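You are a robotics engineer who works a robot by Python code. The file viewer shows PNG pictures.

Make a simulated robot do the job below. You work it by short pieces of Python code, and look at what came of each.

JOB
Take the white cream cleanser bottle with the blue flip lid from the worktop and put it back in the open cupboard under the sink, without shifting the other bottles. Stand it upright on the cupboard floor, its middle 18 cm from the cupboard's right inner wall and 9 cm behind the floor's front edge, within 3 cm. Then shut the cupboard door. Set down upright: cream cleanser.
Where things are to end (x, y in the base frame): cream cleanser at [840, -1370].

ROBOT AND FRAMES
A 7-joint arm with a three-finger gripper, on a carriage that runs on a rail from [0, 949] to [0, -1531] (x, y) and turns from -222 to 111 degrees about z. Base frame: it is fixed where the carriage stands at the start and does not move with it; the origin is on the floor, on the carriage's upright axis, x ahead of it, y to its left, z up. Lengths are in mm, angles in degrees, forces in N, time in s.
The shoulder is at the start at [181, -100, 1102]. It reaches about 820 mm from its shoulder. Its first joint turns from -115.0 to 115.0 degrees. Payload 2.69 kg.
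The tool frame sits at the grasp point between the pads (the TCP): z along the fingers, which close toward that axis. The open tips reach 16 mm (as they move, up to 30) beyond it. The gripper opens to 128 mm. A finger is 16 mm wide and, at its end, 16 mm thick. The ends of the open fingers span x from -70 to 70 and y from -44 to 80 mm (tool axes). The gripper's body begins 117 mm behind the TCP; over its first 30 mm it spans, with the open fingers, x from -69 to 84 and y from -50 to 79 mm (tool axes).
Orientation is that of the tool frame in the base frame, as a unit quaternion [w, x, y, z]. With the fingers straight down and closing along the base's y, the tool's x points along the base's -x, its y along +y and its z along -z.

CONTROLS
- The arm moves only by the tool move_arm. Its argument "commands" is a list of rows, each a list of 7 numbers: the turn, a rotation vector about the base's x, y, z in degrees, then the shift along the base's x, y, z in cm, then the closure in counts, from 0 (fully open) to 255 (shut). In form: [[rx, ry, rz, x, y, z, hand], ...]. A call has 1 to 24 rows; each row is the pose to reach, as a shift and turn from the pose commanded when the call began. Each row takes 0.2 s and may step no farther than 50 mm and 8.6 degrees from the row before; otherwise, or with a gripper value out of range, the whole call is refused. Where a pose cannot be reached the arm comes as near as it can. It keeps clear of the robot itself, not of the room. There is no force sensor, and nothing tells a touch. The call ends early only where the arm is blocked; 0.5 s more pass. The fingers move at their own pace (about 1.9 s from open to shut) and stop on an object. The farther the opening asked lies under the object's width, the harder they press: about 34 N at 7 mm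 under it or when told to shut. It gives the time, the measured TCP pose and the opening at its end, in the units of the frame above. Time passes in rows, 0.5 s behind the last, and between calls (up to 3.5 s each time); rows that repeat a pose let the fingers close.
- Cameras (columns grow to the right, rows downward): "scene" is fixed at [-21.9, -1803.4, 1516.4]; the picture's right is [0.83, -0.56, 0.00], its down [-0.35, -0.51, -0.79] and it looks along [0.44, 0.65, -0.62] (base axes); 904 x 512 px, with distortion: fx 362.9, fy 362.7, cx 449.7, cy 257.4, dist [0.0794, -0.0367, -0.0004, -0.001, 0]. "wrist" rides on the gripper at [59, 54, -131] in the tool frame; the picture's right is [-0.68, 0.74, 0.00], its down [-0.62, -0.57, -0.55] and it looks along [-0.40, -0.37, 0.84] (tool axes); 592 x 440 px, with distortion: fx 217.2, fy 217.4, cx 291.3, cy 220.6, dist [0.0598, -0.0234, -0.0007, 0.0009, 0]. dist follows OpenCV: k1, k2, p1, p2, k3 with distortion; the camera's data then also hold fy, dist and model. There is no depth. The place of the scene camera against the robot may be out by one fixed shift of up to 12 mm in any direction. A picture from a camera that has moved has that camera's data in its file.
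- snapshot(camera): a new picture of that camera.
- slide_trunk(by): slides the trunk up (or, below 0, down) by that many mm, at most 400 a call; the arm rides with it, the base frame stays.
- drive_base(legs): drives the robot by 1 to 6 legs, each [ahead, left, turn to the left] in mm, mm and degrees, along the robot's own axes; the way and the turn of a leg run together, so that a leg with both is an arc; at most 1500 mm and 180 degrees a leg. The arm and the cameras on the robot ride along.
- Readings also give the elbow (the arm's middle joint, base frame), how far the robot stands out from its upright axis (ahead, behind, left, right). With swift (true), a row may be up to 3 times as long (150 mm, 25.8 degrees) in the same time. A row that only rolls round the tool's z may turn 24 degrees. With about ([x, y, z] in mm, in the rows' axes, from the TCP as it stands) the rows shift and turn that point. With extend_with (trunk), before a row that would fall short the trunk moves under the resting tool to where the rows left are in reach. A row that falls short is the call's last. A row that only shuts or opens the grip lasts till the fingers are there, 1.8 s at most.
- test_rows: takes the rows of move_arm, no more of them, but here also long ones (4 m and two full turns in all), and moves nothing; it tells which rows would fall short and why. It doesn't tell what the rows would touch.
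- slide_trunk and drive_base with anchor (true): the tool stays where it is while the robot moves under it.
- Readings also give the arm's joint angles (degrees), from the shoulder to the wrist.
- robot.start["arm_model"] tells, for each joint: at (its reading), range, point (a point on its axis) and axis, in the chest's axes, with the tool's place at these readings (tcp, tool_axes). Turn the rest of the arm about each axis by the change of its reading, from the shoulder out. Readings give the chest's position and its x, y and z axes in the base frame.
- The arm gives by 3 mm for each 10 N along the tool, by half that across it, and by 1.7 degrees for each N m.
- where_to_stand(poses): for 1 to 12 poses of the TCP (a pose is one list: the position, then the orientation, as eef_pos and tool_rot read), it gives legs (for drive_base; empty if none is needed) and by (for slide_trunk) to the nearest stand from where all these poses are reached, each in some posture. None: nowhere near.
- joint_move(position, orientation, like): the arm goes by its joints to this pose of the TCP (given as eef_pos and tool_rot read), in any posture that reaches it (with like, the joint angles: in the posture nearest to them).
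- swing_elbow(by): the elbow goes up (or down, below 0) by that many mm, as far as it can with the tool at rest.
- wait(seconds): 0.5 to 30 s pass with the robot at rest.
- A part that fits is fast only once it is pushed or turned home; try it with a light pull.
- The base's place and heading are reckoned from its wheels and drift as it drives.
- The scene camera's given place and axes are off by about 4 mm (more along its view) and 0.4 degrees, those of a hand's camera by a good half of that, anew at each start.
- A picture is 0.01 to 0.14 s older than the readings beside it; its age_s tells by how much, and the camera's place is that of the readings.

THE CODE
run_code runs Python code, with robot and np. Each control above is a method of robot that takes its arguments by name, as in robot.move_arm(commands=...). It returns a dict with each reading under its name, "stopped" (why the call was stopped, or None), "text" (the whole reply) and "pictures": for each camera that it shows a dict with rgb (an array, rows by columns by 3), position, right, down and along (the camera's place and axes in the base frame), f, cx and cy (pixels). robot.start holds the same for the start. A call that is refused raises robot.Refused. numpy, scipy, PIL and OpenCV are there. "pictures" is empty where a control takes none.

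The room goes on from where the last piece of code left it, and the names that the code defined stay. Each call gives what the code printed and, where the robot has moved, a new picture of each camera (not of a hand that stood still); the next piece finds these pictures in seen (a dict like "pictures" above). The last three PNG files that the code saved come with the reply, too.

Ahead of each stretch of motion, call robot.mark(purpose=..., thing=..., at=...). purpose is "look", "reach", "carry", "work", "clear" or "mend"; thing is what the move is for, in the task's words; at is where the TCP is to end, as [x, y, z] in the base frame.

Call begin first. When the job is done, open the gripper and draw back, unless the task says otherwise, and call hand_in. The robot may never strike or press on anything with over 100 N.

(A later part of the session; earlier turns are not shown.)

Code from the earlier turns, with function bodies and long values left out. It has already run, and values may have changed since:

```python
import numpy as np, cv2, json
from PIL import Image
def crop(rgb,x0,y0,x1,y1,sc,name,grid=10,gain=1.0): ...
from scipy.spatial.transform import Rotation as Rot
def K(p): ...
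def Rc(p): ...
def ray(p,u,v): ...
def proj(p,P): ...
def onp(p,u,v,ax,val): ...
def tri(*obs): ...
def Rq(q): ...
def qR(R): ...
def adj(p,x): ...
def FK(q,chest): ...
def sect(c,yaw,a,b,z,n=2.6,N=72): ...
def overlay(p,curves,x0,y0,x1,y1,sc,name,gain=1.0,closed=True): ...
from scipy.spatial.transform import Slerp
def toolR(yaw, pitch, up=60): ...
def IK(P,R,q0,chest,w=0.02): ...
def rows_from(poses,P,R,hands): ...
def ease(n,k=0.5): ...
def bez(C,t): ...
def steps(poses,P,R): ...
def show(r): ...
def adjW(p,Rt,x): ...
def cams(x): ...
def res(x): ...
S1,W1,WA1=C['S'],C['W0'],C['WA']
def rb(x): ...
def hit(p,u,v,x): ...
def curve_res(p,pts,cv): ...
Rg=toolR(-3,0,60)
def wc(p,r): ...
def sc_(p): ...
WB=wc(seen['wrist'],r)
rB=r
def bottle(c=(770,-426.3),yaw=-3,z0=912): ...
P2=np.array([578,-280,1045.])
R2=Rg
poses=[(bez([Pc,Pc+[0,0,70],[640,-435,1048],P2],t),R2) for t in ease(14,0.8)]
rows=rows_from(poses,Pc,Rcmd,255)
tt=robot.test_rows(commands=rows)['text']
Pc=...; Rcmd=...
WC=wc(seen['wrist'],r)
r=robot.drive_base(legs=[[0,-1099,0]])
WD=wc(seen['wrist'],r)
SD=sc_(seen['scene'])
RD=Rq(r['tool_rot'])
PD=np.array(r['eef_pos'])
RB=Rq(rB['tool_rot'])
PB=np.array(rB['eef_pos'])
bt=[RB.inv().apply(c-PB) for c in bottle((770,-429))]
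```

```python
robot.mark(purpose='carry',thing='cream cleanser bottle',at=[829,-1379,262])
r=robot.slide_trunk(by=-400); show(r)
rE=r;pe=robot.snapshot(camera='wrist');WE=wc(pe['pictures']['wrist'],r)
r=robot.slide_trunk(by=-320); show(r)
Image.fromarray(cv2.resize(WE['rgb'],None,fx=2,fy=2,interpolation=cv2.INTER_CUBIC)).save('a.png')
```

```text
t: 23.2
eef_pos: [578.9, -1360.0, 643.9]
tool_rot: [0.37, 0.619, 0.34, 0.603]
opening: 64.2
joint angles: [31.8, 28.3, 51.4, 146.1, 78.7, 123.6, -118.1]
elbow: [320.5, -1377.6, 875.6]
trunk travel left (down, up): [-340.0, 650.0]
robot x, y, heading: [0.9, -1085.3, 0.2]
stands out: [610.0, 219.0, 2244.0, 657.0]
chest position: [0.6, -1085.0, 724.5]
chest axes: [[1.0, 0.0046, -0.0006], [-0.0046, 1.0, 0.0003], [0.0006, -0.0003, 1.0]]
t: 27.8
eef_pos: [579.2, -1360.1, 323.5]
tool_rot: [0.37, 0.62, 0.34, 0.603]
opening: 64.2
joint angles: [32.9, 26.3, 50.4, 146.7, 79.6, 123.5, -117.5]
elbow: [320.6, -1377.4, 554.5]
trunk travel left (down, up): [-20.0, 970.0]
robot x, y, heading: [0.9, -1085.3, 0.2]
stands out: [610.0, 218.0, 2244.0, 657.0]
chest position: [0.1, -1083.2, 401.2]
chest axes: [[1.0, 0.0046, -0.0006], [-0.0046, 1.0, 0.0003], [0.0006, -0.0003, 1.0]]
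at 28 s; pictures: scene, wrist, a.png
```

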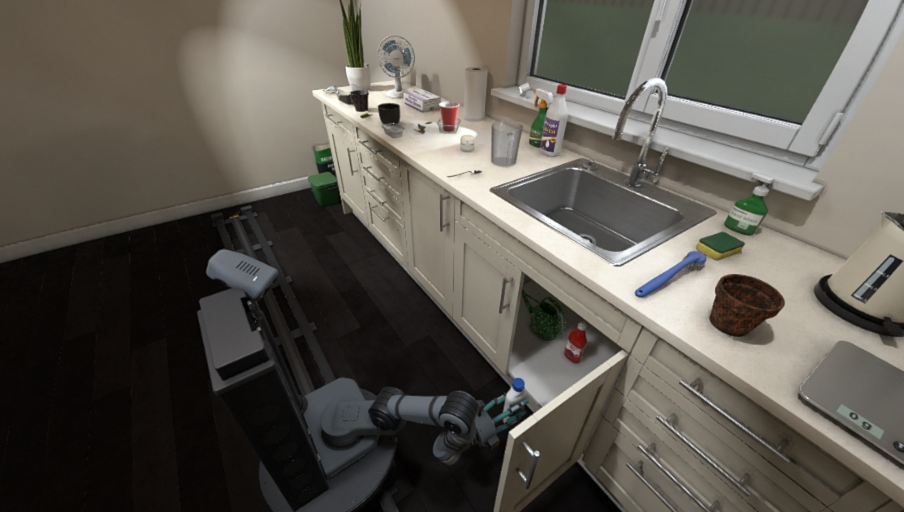

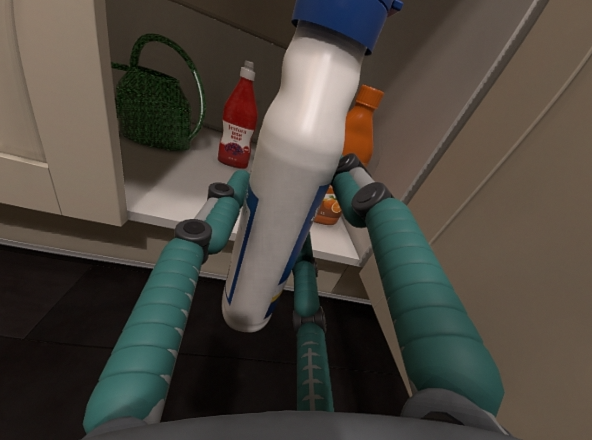

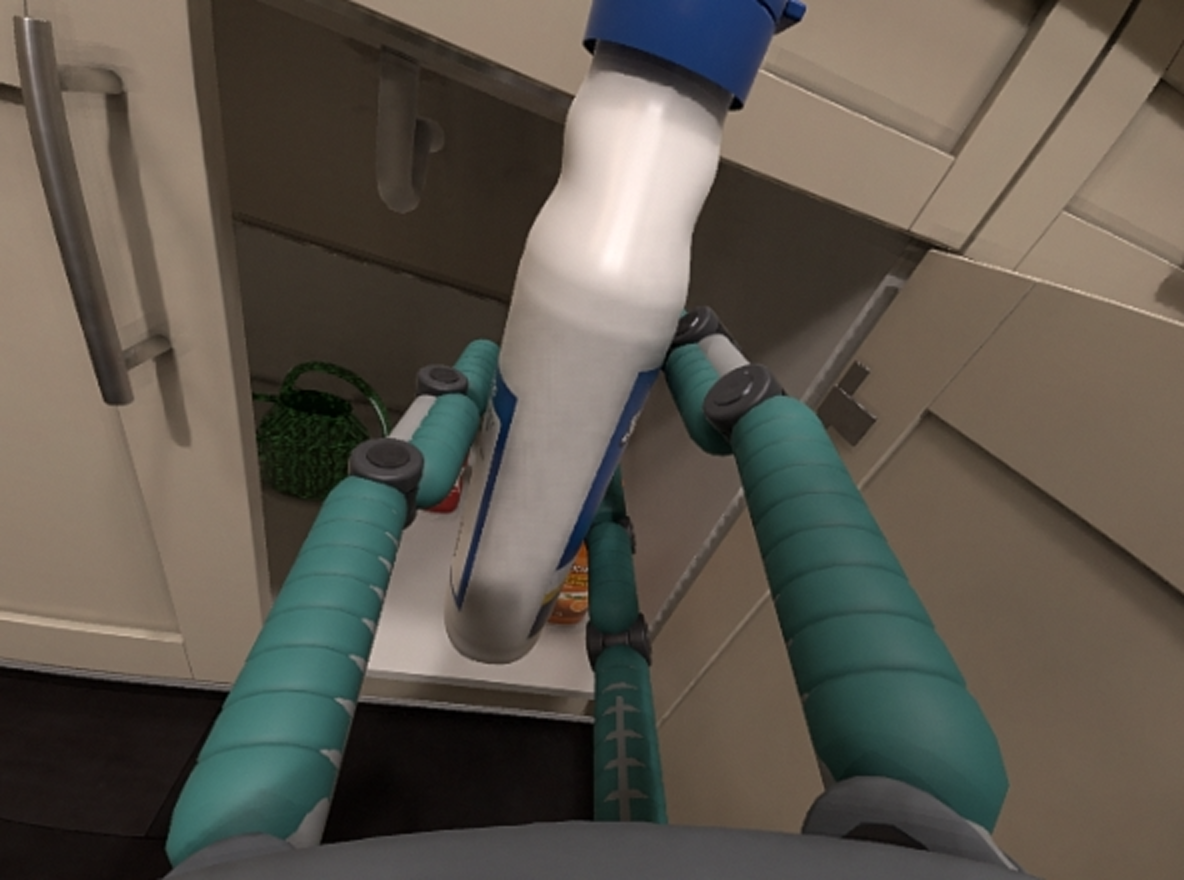

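```python
WF=wc(seen['wrist'],r);SF=sc_(seen['scene']);rF=r
crop(WF['rgb'],300,170,400,310,8,'a.png',grid=5,gain=1.3)
crop(WF['rgb'],105,50,265,260,5,'b.png',grid=10,gain=1.3)
crop(WD['rgb'],225,315,305,420,10,'c.png',grid=5,gain=1.0)
```

```text
at 28 s; pictures: a.png, b.png, c.png
```

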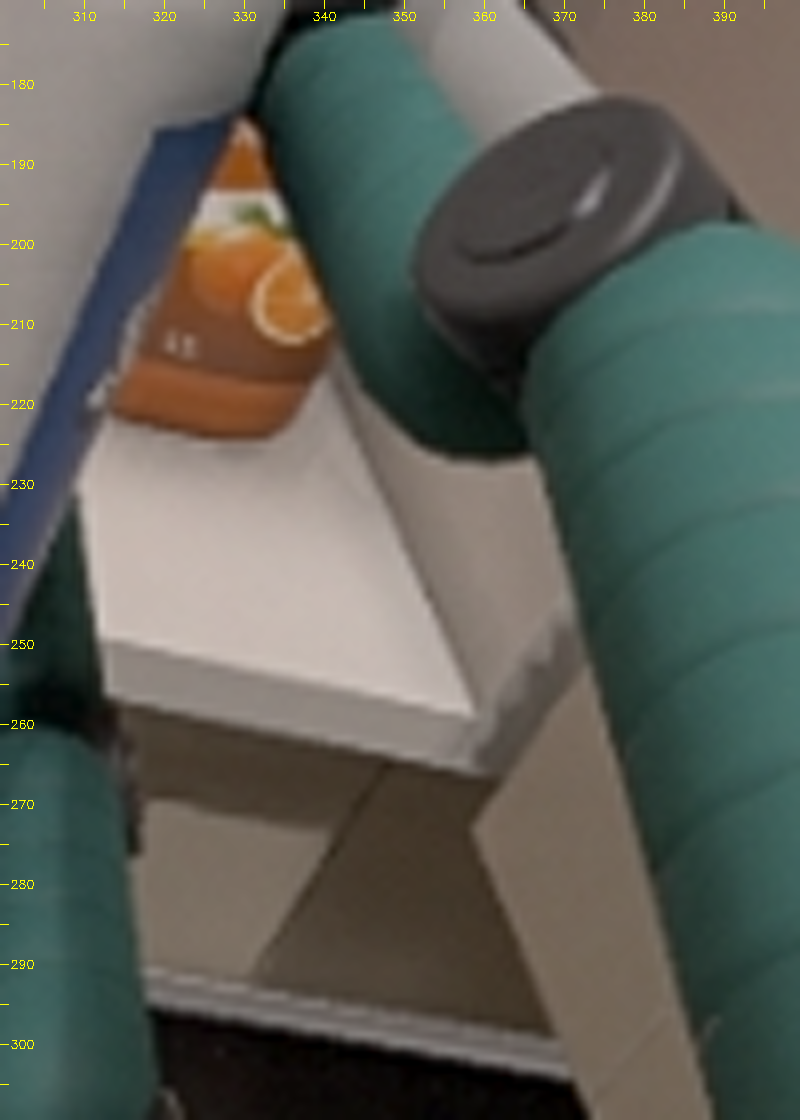

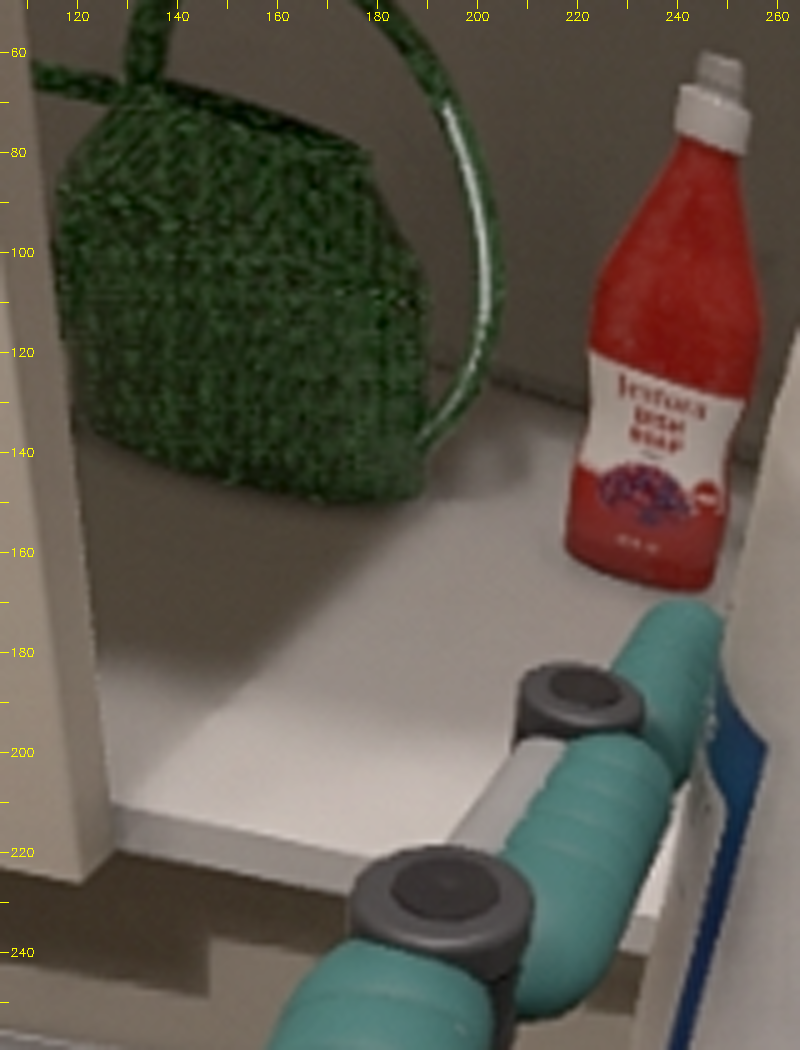

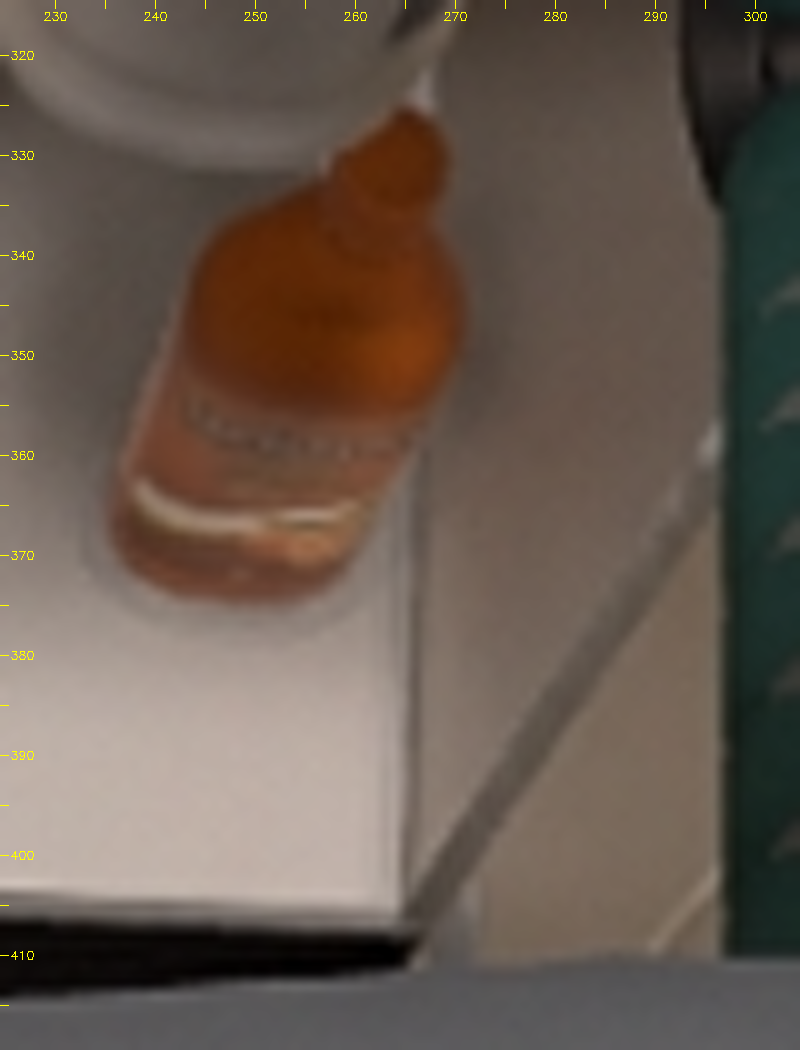

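```python
print('corner',tri((WF,359,259),(WD,265,405.8)))
print('corner+scene door',tri((WF,359,259),(W1,184,265.5)))
print('red base',tri((WF,232,165.7),(WD,205,323.5)),'orange base',tri((WF,323,223.7),(WD,248,374.7)))
print('orange cap',tri((WF,371.5,88.5),(WD,263.7,330.5)))
for z in (160,165,170):
    print(z,'edge F',onp(WF,128,210,2,z),onp(WF,175,220.5,2,z),onp(WF,313,249,2,z),onp(WF,359,259,2,z),'wall',onp(WF,343,222,2,z),'D',onp(WD,168,402,2,z),onp(WD,265,405.8,2,z))
print('left door corner',tri((WF,120.5,226),(SF,505,374.5)))
print('handle E/D top',tri((WE,17,10),(WD,94,320)))
crop(WB['rgb'],20,120,160,220,7,'a.png',grid=5)
crop(WB['rgb'],480,280,590,420,7,'b.png',grid=5)
crop(WC['rgb'],440,230,520,300,10,'c.png',grid=5)
```

```text
corner (array([  735.1, -1550.5,   167.9]), [0.1, 0.1])
corner+scene door (array([  736.6, -1552.4,   168. ]), [1.4, 1.4])
red base (array([  995.7, -1274.4,   170.7]), [1.3, 1.3]) orange base (array([  817.7, -1484.7,   175.5]), [6.4, 6.4])
orange cap (array([  852.2, -1478.6,   418. ]), [1.3, 1.3])
160 edge F [  746.3 -1163.6   160. ] [  744.4 -1229.3   160. ] [  745.5 -1464.2   160. ] [  745.  -1558.1   160. ] wall [  869.4 -1558.6   160. ] D [  736.4 -1234.5   160. ] [  737.5 -1552.3   160. ]
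165 edge F [  740.  -1167.1   165. ] [  738.2 -1231.5   165. ] [  739.2 -1461.4   165. ] [  738.8 -1553.4   165. ] wall [  860.6 -1553.8   165. ] D [  734.9 -1235.    165. ] [  736.  -1551.1   165. ]
170 edge F [  733.7 -1170.6   170. ] [  732.  -1233.6   170. ] [  733.  -1458.6   170. ] [  732.5 -1548.6   170. ] wall [  851.7 -1549.    170. ] D [  733.4 -1235.5   170. ] [  734.5 -1550.    170. ]
left door corner (array([  723.9, -1162.6,   146. ]), [1.5, 1.5])
handle E/D top (array([  678.7, -1135.2,   697.2]), [0.2, 0.2])
at 28 s; pictures: a.png, b.png, c.png
```

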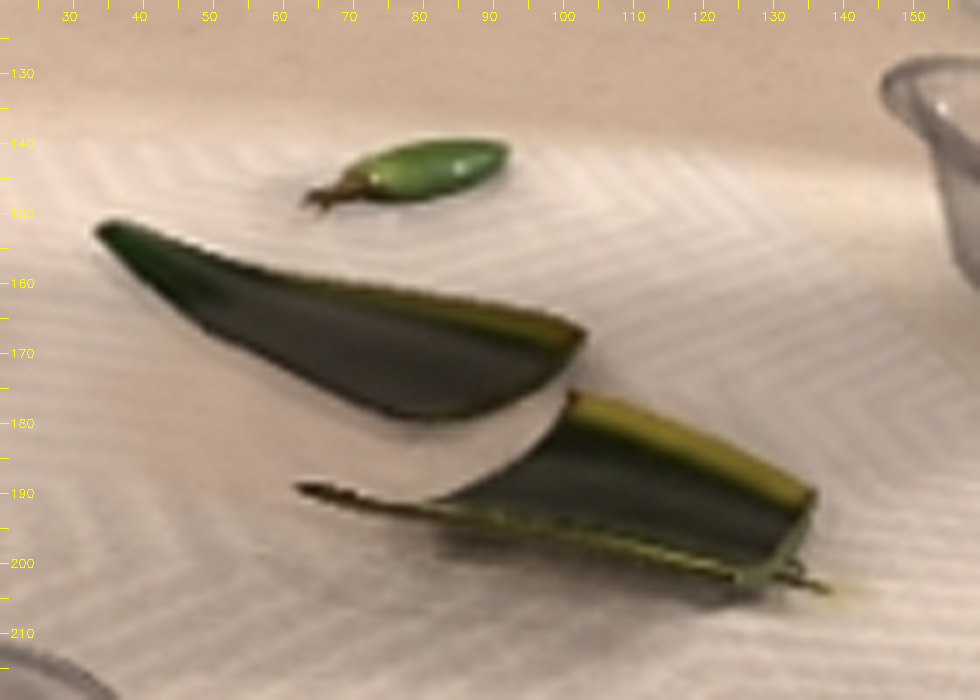

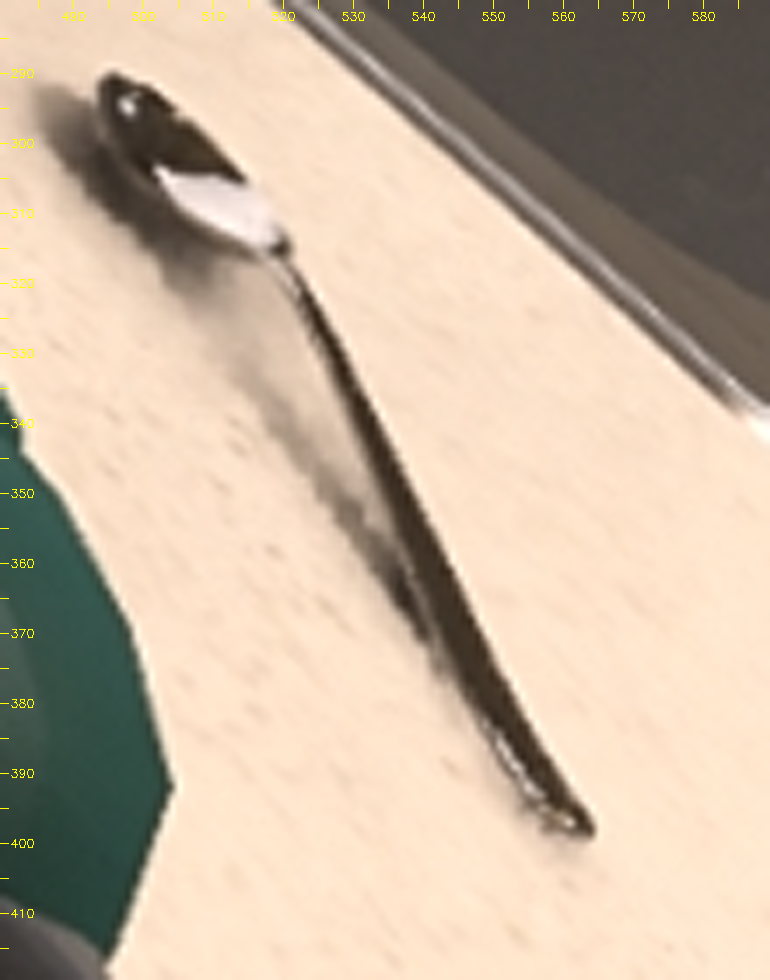

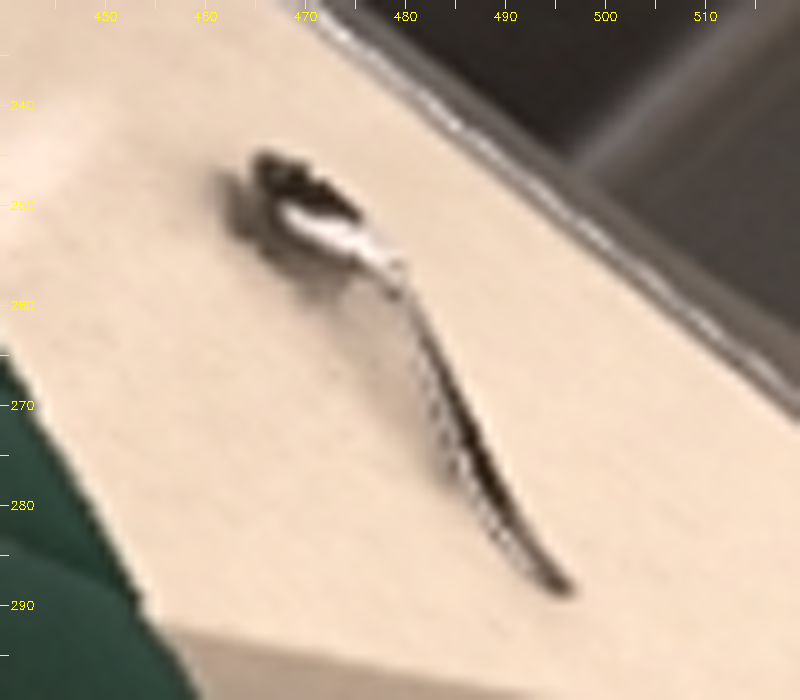

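```python
print('spoon end',tri((WB,564,398.5),(WC,496.7,288.8),(W1,221.7,301.7)),tri((WB,564,398.5),(W1,221.7,301.7)))
print('leaf tip',tri((WB,33.5,152.3),(W1,416,247.8),(WA1,76,132)))
print('bud',tri((WB,81.5,144),(W1,420,260.5),(WA1,104.5,125)))
print('stem',tri((WB,64,148.5),(W1,419,255),(WA1,94,128.5)))
# worktop edge from two views (line along y)
def edge2(a,b):
    best=None
    for z in np.arange(890,930,0.25):
        xa=np.mean([onp(a[0],u,v,2,z)[0] for u,v in a[1]]);xb=np.mean([onp(b[0],u,v,2,z)[0] for u,v in b[1]])
        if best is None or abs(xa-xb)<best[0]: best=(abs(xa-xb),z,xa)
    return best
crop(WB['rgb'],0,380,100,440,8,'a.png',grid=5)
crop(WF['rgb'],210,270,300,345,10,'b.png',grid=5,gain=1.3)
crop(WB['rgb'],210,270,300,345,10,'c.png',grid=5,gain=1.3)
print('base front on worktop',[onp(WB,245,331.3,2,z) for z in(908,912,916)])
```

```text
spoon end (array([ 703.9, -736.6,  915.3]), [0.5, 0.6, 0.1]) (array([ 703.4, -735.7,  916.3]), [0.1, 0.1])
leaf tip (array([ 920.3, -156.2,  915.3]), [0.9, 0.6, 1.0])
bud (array([ 976. , -170.1,  913.8]), [1.0, 0.7, 1.3])
stem (array([ 956. , -162.8,  911.6]), [1.3, 0.2, 1.3])
base front on worktop [array([ 736.5, -430.7,  908. ]), array([ 734.3, -430.2,  912. ]), array([ 732. , -429.7,  916. ])]
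at 28 s; pictures: a.png, b.png, c.png
```

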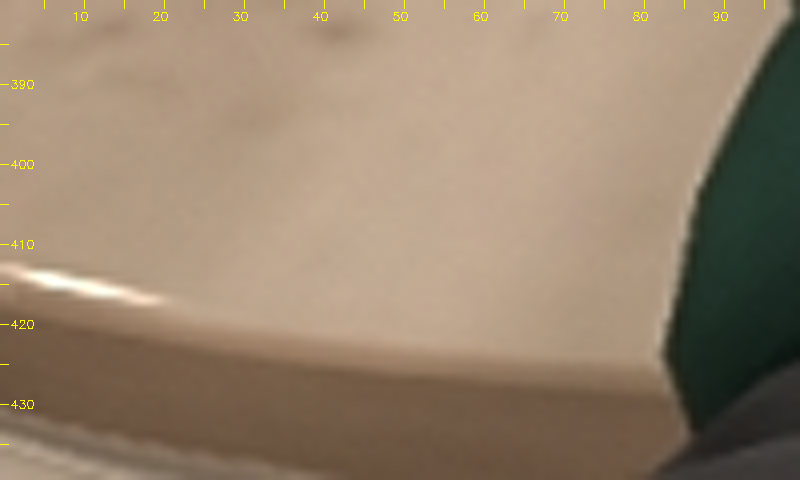

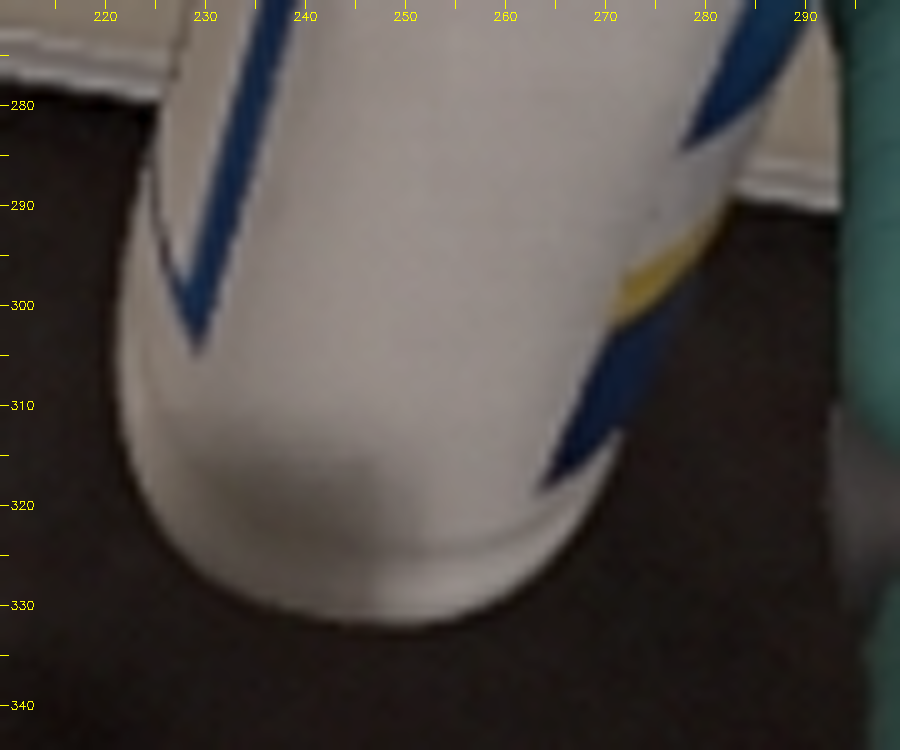

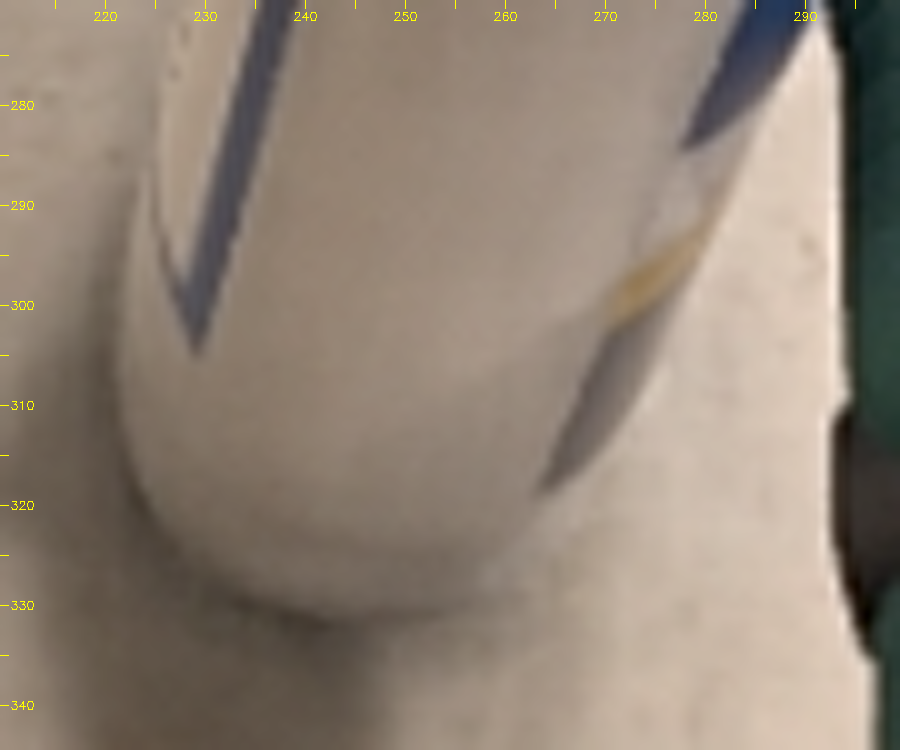

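```python
print('orange left side',onp(WD,235.5,366,2,185),onp(WD,242.5,346,2,320),'right',onp(WD,271,346,2,320))
Pm=np.array(rF['eef_pos']);Rm=Rq(rF['tool_rot'])
P3=np.array([829,-1376.5,263.0])
hov=P3+[0,0,12]
poses=[(bez([Pm,[680,-1368,318],[815,-1376.5,312],hov],t),Rm) for t in ease(12,0.7)]
poses+=[(P3+[0,0,dz],Rm) for dz in (7,3.5,1,0)]
print([p.round().tolist() for p,_ in poses],steps(poses,Pm,Rm))
rows=rows_from(poses,Pm,Rm,255)
tt=robot.test_rows(commands=rows)['text'];print(tt)
if 'every row is in reach' in tt:
    robot.mark(purpose='carry',thing='cream cleanser bottle',at=P3.tolist())
    r=robot.move_arm(commands=rows); show(r)
```

```text
orange left side [  841.4 -1427.2   185. ] [  846.7 -1426.7   320. ] right [  856.4 -1528.1   320. ]
[[590.0, -1361.0, 323.0], [609.0, -1362.0, 322.0], [635.0, -1364.0, 320.0], [667.0, -1367.0, 318.0], [702.0, -1369.0, 315.0], [737.0, -1371.0, 311.0], [768.0, -1373.0, 306.0], [793.0, -1375.0, 299.0], [811.0, -1376.0, 292.0], [822.0, -1376.0, 285.0], [827.0, -1376.0, 279.0], [829.0, -1376.0, 275.0], [829.0, -1376.0, 270.0], [829.0, -1376.0, 266.0], [829.0, -1376.0, 264.0], [829.0, -1376.0, 263.0]] (np.float64(35.1786419166128), np.float64(0.0))
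every row is in reach
t: 31.0
eef_pos: [829.7, -1376.5, 266.5]
tool_rot: [0.37, 0.619, 0.338, 0.604]
opening: 63.7
joint angles: [21.7, 11.6, 70.5, 85.4, 123.9, 82.3, -71.0]
elbow: [444.9, -1296.1, 462.7]
joints allow a turn about the tool's z of: [240.0, -160.0]
trunk travel left (down, up): [-20.0, 970.0]
robot x, y, heading: [0.9, -1085.3, 0.2]
stands out: [860.0, 219.0, 2244.0, 657.0]
chest position: [-0.1, -1083.0, 401.3]
chest axes: [[1.0, 0.0046, 0.0001], [-0.0046, 1.0, 0.0], [-0.0001, 0.0, 1.0]]
at 31 s; pictures: scene, wrist
```

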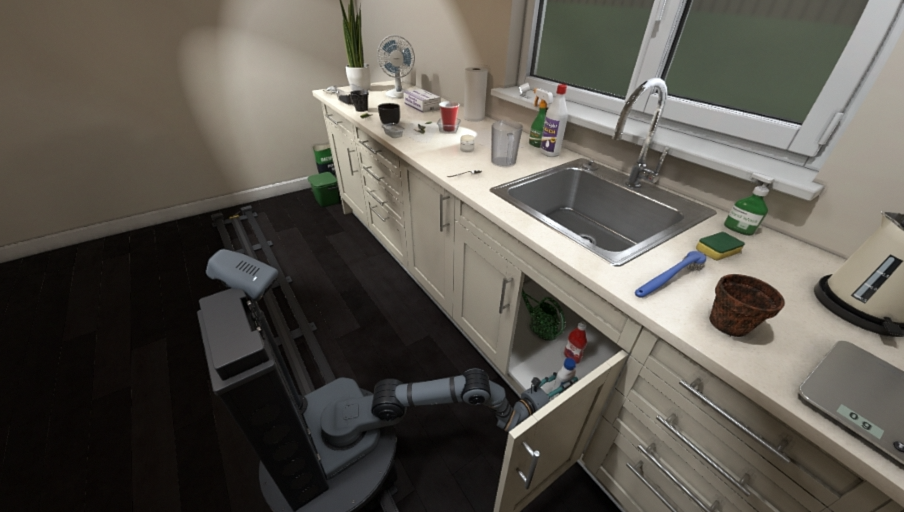

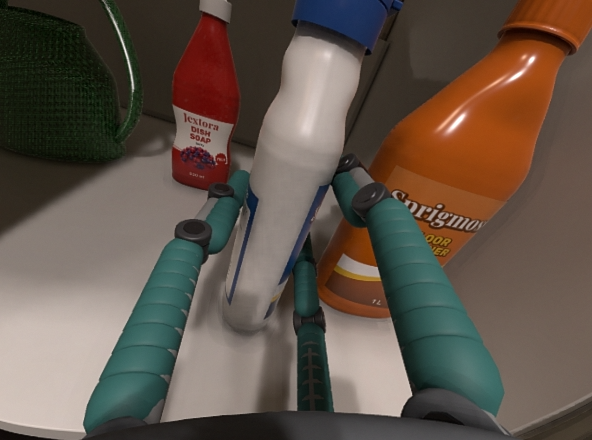

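```python
WG=wc(seen['wrist'],r);SG=sc_(seen['scene']);rG=r
crop(WG['rgb'],200,140,420,350,5,'a.png',grid=10,gain=1.3)
crop(WE['rgb'],390,70,592,260,5,'b.png',grid=10,gain=1.2)
crop(WE['rgb'],0,0,160,240,5,'c.png',grid=10,gain=1.2)
print('orange left',onp(WG,317,292,2,178),onp(WG,372,160,2,310))
```

```text
orange left [  838.7 -1433.6   178. ] [  857.1 -1428.9   310. ]
at 31 s; pictures: a.png, b.png, c.png
```

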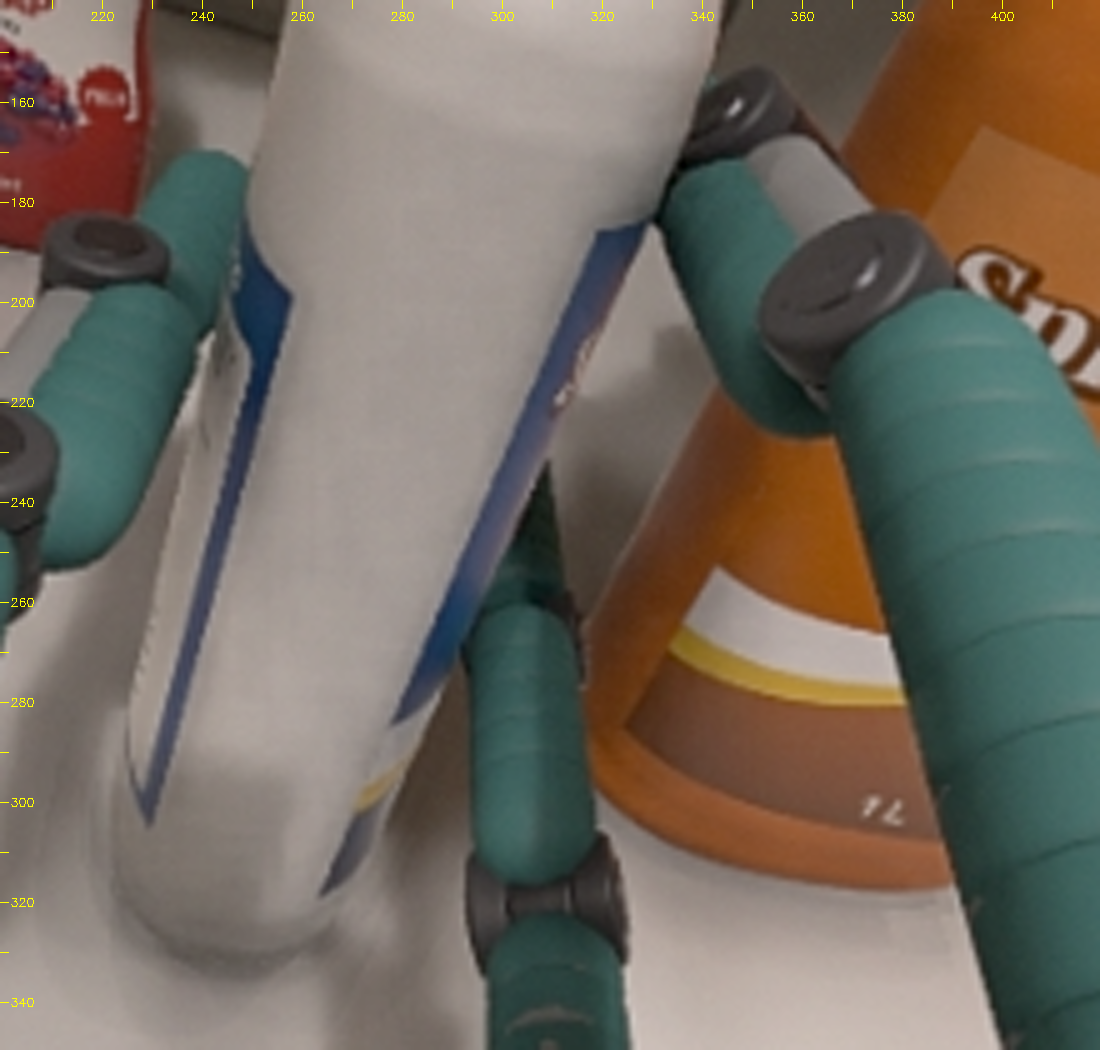

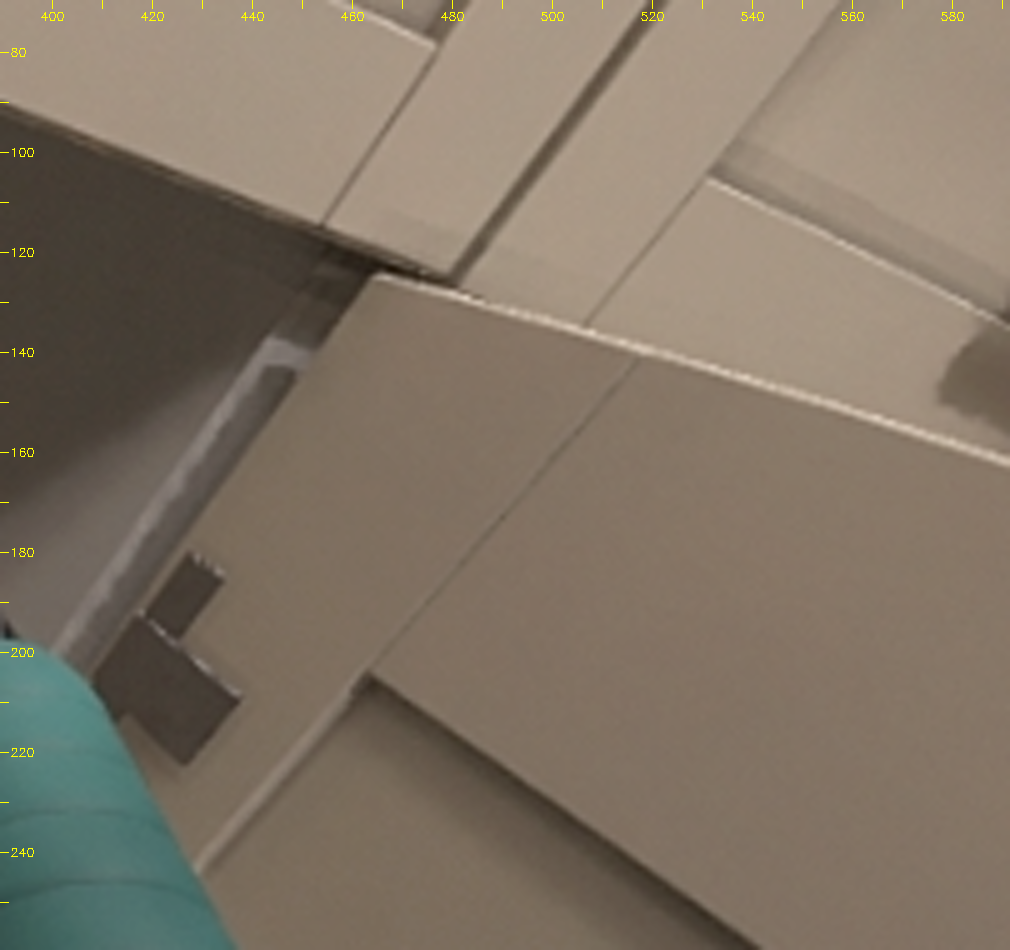

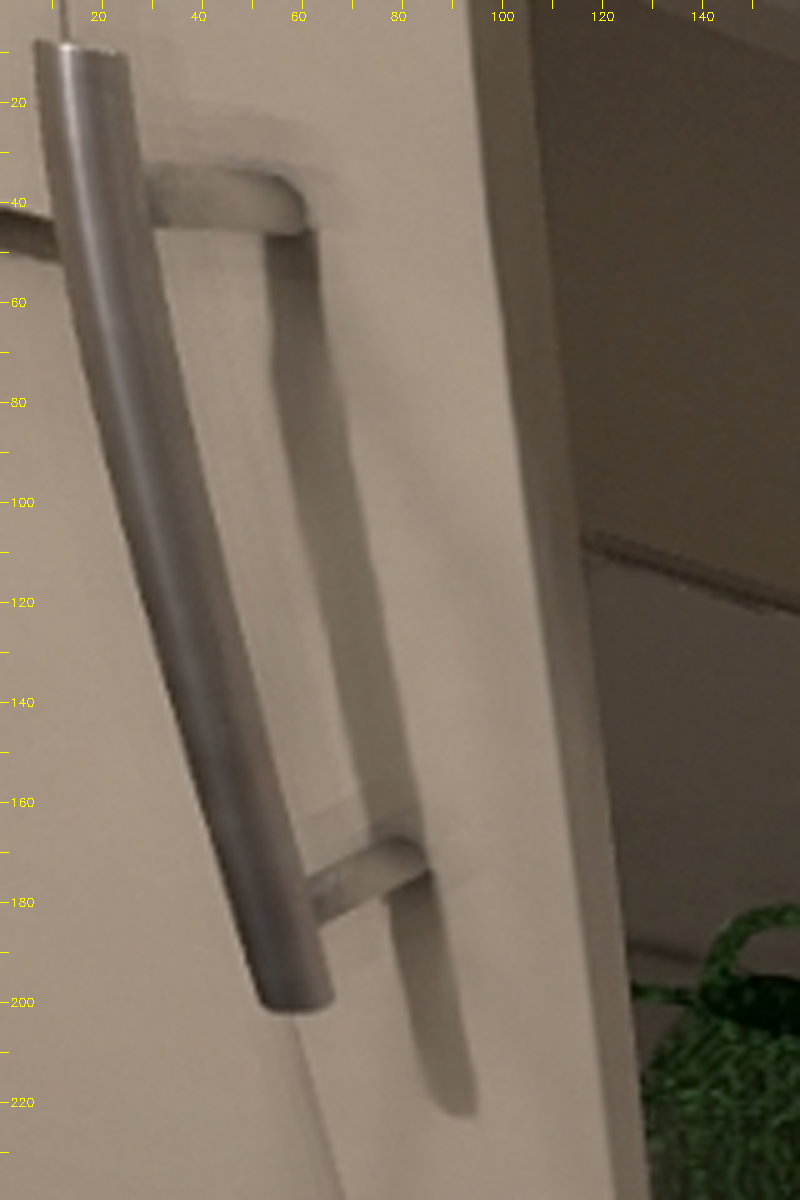

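```python
print('door top inner hinge corner',tri((WE,464.5,124),(WD,328.5,318.3)),tri((WE,464.5,124),(WD,328.5,318.3),(S1,621.5,349)))
print('false drawer corner',tri((WE,478.5,124.5),(WD,337,317)))
print('post foot',tri((WE,56,40),(S1,511.3,278.8)),tri((WE,81,170.5),(S1,508,304.7)))
for z in (735,738,741):
    print(z,'S door',onp(S1,621.5,349,2,z),onp(S1,627,354,2,z),onp(S1,508,431,2,z),onp(S1,513.5,438.5,2,z),'D',onp(WD,328.5,318.3,2,z),onp(WD,336.7,318.7,2,z),onp(WD,347.5,412,2,z),onp(WD,358,412,2,z))
print('handle top',onp(S1,536,453,2,698))
print('left door edge, by y',[ (y,onp(WE,94,5,1,y),onp(WE,120,230,1,y),onp(WF,120.5,226,1,y)) for y in (-1165,-1169)])
```

```text
door top inner hinge corner (array([  714.6, -1549.4,   733.2]), [0.2, 0.2]) (array([  712.5, -1546.9,   734.4]), [1.6, 1.6, 1.7])
false drawer corner (array([  717.6, -1568. ,   737.6]), [0.4, 0.4])
post foot (array([  711.4, -1134. ,   679.5]), [3.4, 3.4]) (array([  711.9, -1134.3,   552.4]), [2.2, 2.2])
735 S door [  712.1 -1545.3   735. ] [  709.9 -1562.8   735. ] [  318.  -1543.8   735. ] [  317.1 -1562.1   735. ] D [  713.5 -1548.1   735. ] [  715.5 -1567.6   735. ] [  563.4 -1547.3   735. ] [  564.2 -1565.4   735. ]
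738 S door [  709.3 -1546.3   738. ] [  707.1 -1563.7   738. ] [  316.7 -1544.8   738. ] [  315.8 -1563.    738. ] D [  711.4 -1546.4   738. ] [  713.4 -1565.7   738. ] [  562.5 -1545.6   738. ] [  563.3 -1563.5   738. ]
741 S door [  706.5 -1547.3   741. ] [  704.3 -1564.6   741. ] [  315.4 -1545.8   741. ] [  314.5 -1563.9   741. ] D [  709.4 -1544.7   741. ] [  711.4 -1563.9   741. ] [  561.6 -1543.8   741. ] [  562.4 -1561.7   741. ]
handle top [  352.3 -1600.2   698. ]
left door edge, by y [(-1165, array([  724.4, -1165. ,   714. ]), array([  719.6, -1165. ,   464. ]), array([  722.6, -1165. ,   147.2])), (-1169, array([  717.7, -1169. ,   714.1]), array([  713. , -1169. ,   470.2]), array([  716. , -1169. ,   153.3]))]
at 31 s; pictures: none, as the robot has not moved
```

```python
H=np.array([716,-1567.])
def dn(phi):
    f=np.radians(phi);return np.array([-np.sin(f),np.cos(f),0]),np.array([-np.cos(f),-np.sin(f),0])
# shut fingers as spheres (tool frame): centre, radius
fs=[]
for a in (90,210,330):
    e=np.array([np.cos(np.radians(a)),np.sin(np.radians(a)),0])
    for rr,z,rad in [(9,21,8),(9,10,8),(13,-3,11),(11,-20,9),(16,-42,11),(22,-70,9),(32,-100,9)]:
        fs.append((e*rr+[0,0,z],rad))
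def door_pose(phi,yaw,pitch,rho=300,zt=703,gap=0):
    d,n=dn(phi);R=toolR(yaw,pitch,60)
    T=np.r_[H,zt]+rho*d; P=T-R.apply([0,0,21])
    m=min((P+R.apply(c)-T)@n-rad for c,rad in fs if (P+R.apply(c))[2]<734+0.5*rad)
    return P+n*(gap-m),R
Pm=np.array(rG['eef_pos']);Rm=Rq(rG['tool_rot']);Pcm=P3.copy()   # commanded pose is 3.5 mm lower
ax=Rm.apply([0,0,1]);ax[2]=0
P4=np.array([615,-1385,410.]);R4=toolR(2,25,60)
sl=Slerp([0,1],Rot.concatenate([Rm,R4]))
out=[(bez([Pcm,Pcm-ax*120+[0,0,6],[640,-1368,275],P4],t),sl(np.clip((t-0.3)/0.7,0,1))) for t in ease(13,0.6)]
print([p.round().tolist() for p,_ in out],steps(out,Pcm,Rm))
P5=P4+[0,0,400]
Pd,Rd=door_pose(90,15,50,gap=25)
sl2=Slerp([0,1],Rot.concatenate([R4,Rd]))
over=[(bez([P5,[500,-1500,830],[Pd[0],Pd[1]-25,860],Pd],t),sl2(min(1,t/0.7))) for t in ease(14,0.4)]
print([p.round().tolist() for p,_ in over],steps(over,P5,R4))
arc=[door_pose(90*(1-t),15,50-25*t) for t in ease(20,0.6)]
print([p.round().tolist() for p,_ in arc],steps(arc,Pd,Rd))
q=np.array(rG['joint angles']);ch=np.array(rG['chest position'])
for nm,ps,dz in(('out',out,0),('over',over,400),('arc',arc,400)):
    for i,(p,rr) in enumerate(ps):
        q,e=IK(p,rr,q,ch+[0,0,dz])
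        if i%4==0 or i==len(ps)-1: print(nm,p,q,round(e,1),FK(q,ch+[0,0,dz])[2][[3,5]].round().tolist())
allp=out[3::3]+[(p-[0,0,400],rr) for p,rr in over[1::2]+arc[1::2]]
print(robot.test_rows(commands=rows_from(allp,Pcm,Rm,255))['text'])
```

```text
[[815.0, -1376.0, 264.0], [796.0, -1375.0, 265.0], [773.0, -1374.0, 267.0], [748.0, -1373.0, 270.0], [722.0, -1372.0, 275.0], [698.0, -1372.0, 283.0], [676.0, -1372.0, 295.0], [657.0, -1374.0, 311.0], [643.0, -1376.0, 330.0], [631.0, -1378.0, 352.0], [623.0, -1381.0, 375.0], [618.0, -1383.0, 395.0], [615.0, -1385.0, 410.0]] (np.float64(26.103319525430287), np.float64(3.7845337180345693))
[[599.0, -1402.0, 813.0], [579.0, -1422.0, 816.0], [558.0, -1446.0, 820.0], [534.0, -1472.0, 824.0], [511.0, -1499.0, 827.0], [487.0, -1527.0, 827.0], [466.0, -1553.0, 825.0], [447.0, -1575.0, 819.0], [431.0, -1593.0, 809.0], [419.0, -1606.0, 795.0], [411.0, -1614.0, 778.0], [406.0, -1618.0, 758.0], [404.0, -1618.0, 738.0], [403.0, -1615.0, 719.0]] (np.float64(36.4723374618393), np.float64(3.5107018413363047))
[[402.0, -1578.0, 719.0], [402.0, -1563.0, 719.0], [403.0, -1543.0, 719.0], [406.0, -1522.0, 718.0], [410.0, -1499.0, 718.0], [417.0, -1473.0, 718.0], [428.0, -1446.0, 717.0], [442.0, -1419.0, 717.0], [459.0, -1393.0, 716.0], [479.0, -1368.0, 716.0], [502.0, -1346.0, 715.0], [527.0, -1326.0, 715.0], [551.0, -1310.0, 714.0], [576.0, -1298.0, 714.0], [600.0, -1288.0, 713.0], [622.0, -1281.0, 713.0], [643.0, -1277.0, 713.0], [660.0, -1274.0, 712.0], [674.0, -1273.0, 712.0], [685.0, -1272.0, 712.0]] (np.float64(36.88027406357372), np.float64(1.6732584878017545))
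out [  815.  -1375.8   263.7] [ 21.5  12.3  69.7  89.6 122.2  86.2 -74.2] 0.0 [[440.0, -1298.0, 468.0], [535.0, -1362.0, 263.0]]
out [  722.2 -1372.2   274.7] [ 23.8  18.   60.6 114.9 108.6 102.7 -89.4] 0.0 [[403.0, -1325.0, 512.0], [443.0, -1360.0, 282.0]]
out [  642.5 -1375.6   330.3] [ 30.2  20.2  32.9 132.4 103.4  76.9 -69.5] 0.0 [[314.0, -1305.0, 624.0], [373.0, -1376.0, 407.0]]
out [  615. -1385.   410.] [ 35.8  15.6  12.2 124.7  83.5  55.3 -26.4] 0.0 [[246.0, -1249.0, 675.0], [361.0, -1394.0, 528.0]]
over [  598.6 -1401.7   812.9] [ 39.4  14.7  11.8 122.1  76.1  56.6 -21.5] 0.0 [[236.0, -1258.0, 1075.0], [349.0, -1414.0, 939.0]]
over [  510.6 -1499.4   826.5] [55.5 10.8 17.7 98.3 39.8 73.6 -4.5] 0.0 [[197.0, -1323.0, 1064.0], [288.0, -1529.0, 994.0]]
over [  431.4 -1593.2   808.9] [67.6  4.3 35.7 61.3 11.  98.9 -2.3] 0.0 [[180.0, -1415.0, 1014.0], [254.0, -1639.0, 1020.0]]
over [  403.6 -1617.5   738.2] [69.   6.3 41.6 66.8 14.5 90.9 -9.3] 0.0 [[171.0, -1439.0, 993.0], [230.0, -1664.0, 953.0]]
over [  403.  -1615.1   719.1] [ 68.3   7.3  42.   70.8  16.8  86.9 -10.9] 0.0 [[172.0, -1440.0, 991.0], [229.0, -1662.0, 934.0]]
arc [  402.3 -1578.2   718.9] [ 66.    9.6  34.7  85.3  21.6  80.6 -13.9] 0.0 [[172.0, -1413.0, 1018.0], [226.0, -1625.0, 932.0]]
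arc [  410.2 -1498.5   717.9] [ 61.8  13.5  23.2 110.1  33.6  71.8 -23.6] 0.0 [[171.0, -1362.0, 1051.0], [220.0, -1549.0, 917.0]]
arc [  458.7 -1392.8   716.3] [ 51.9  17.2  14.2 133.3  53.1  64.3 -36.7] 0.0 [[194.0, -1304.0, 1071.0], [249.0, -1449.0, 893.0]]
arc [  551.2 -1310.2   714.3] [ 36.   19.2  16.7 140.5  77.3  61.6 -49.2] 0.0 [[253.0, -1270.0, 1066.0], [323.0, -1371.0, 865.0]]
arc [  642.5 -1276.8   712.6] [ 25.6  17.9  25.9 132.2  92.1  62.3 -53.4] 0.0 [[315.0, -1259.0, 1044.0], [402.0, -1341.0, 841.0]]
arc [  685.3 -1271.9   711.9] [ 22.9  16.5  31.1 125.   96.1  62.2 -52.4] 0.0 [[342.0, -1257.0, 1029.0], [440.0, -1338.0, 830.0]]
every row is in reach
at 31 s; pictures: scene, wrist
```

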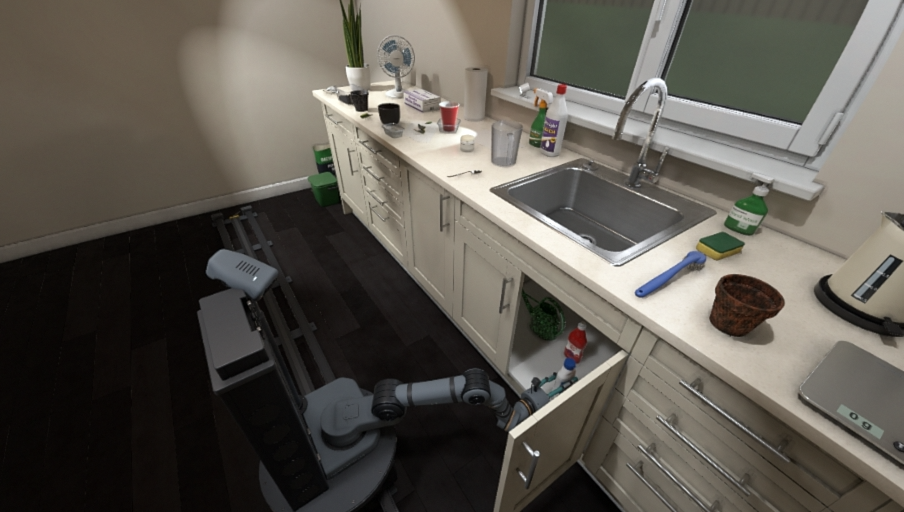

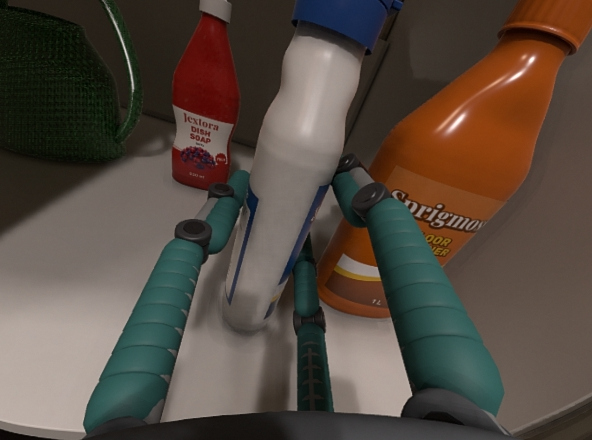

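```python
robot.mark(purpose='clear',thing='cream cleanser bottle',at=P4.tolist())
r=robot.move_arm(commands=[[0,0,0,0,0,0,72]]); show(r)
if 80<r['opening']<108:
    r=robot.move_arm(commands=rows_from(out,Pcm,Rm,72)); show(r)
```

```text
t: 32.0
eef_pos: [830.1, -1377.5, 264.4]
tool_rot: [0.37, 0.619, 0.338, 0.604]
opening: 91.7
joint angles: [21.7, 11.6, 71.0, 85.1, 123.9, 82.5, -71.2]
elbow: [443.9, -1295.2, 458.7]
joints allow a turn about the tool's z of: [240.0, -160.0]
trunk travel left (down, up): [-20.0, 970.0]
robot x, y, heading: [0.9, -1085.3, 0.2]
stands out: [857.0, 218.0, 2244.0, 657.0]
chest position: [-0.1, -1083.1, 401.1]
chest axes: [[1.0, 0.0046, 0.0], [-0.0046, 1.0, 0.0], [0.0, 0.0, 1.0]]
t: 35.8
eef_pos: [614.5, -1385.0, 409.5]
tool_rot: [0.262, 0.723, 0.435, 0.469]
opening: 91.7
joint angles: [38.1, 12.4, 12.0, 125.5, 85.5, 54.1, -27.2]
elbow: [244.9, -1253.0, 677.0]
joints allow a turn about the tool's z of: [200.0, -140.0]
trunk travel left (down, up): [-20.0, 970.0]
robot x, y, heading: [0.9, -1085.3, 0.2]
stands out: [662.0, 219.0, 2244.0, 657.0]
chest position: [0.5, -1083.4, 402.6]
chest axes: [[1.0, 0.0046, 0.0], [-0.0046, 1.0, 0.0], [0.0, 0.0, 1.0]]
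at 36 s; pictures: scene, wrist
```

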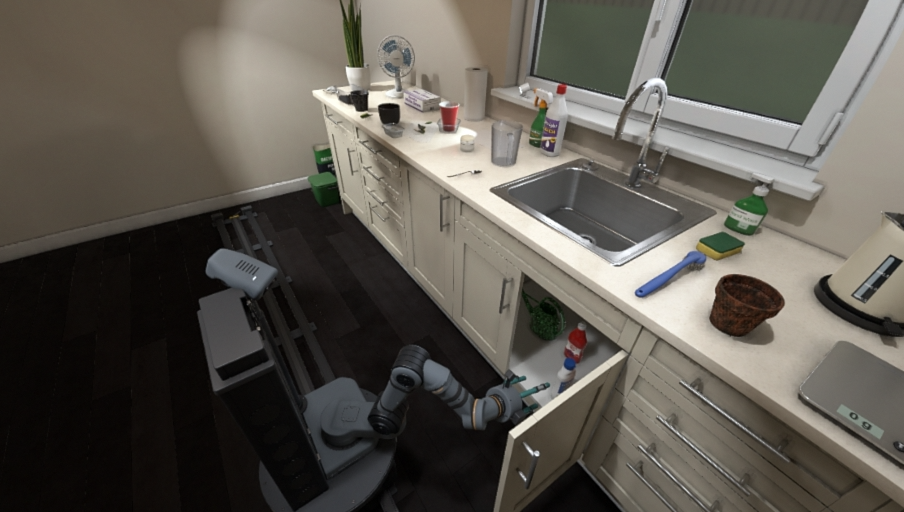

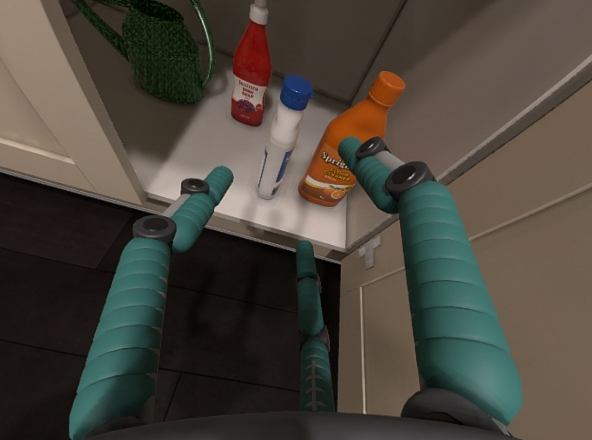

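```python
WH=wc(seen['wrist'],r);SH=sc_(seen['scene']);rH=r
overlay(WH,bottle((832.5,-1368.5),-3,169),220,50,420,270,5,'a.png',gain=1.2)
overlay(SH,bottle((832.5,-1368.5),-3,169),520,310,610,420,9,'b.png',gain=1.2)
print('corner',onp(WH,345,248,2,168),'edge',onp(WH,148,193,2,168))
print('cap',tri((WH,297.7,85),(SH,570,363)),onp(WH,297.7,85,2,383))
print('orange cap now',onp(WH,391.5,80,2,418),'red base',onp(WH,246,124,2,170))
```

```text
corner [  736.3 -1552.2   168. ] edge [  734.1 -1174.5   168. ]
cap (array([  827.1, -1367.3,   383.2]), [0.5, 0.5]) [  826.8 -1367.7   383. ]
orange cap now [  851.5 -1480.8   418. ] red base [  994.9 -1276.4   170. ]
at 36 s; pictures: a.png, b.png
```

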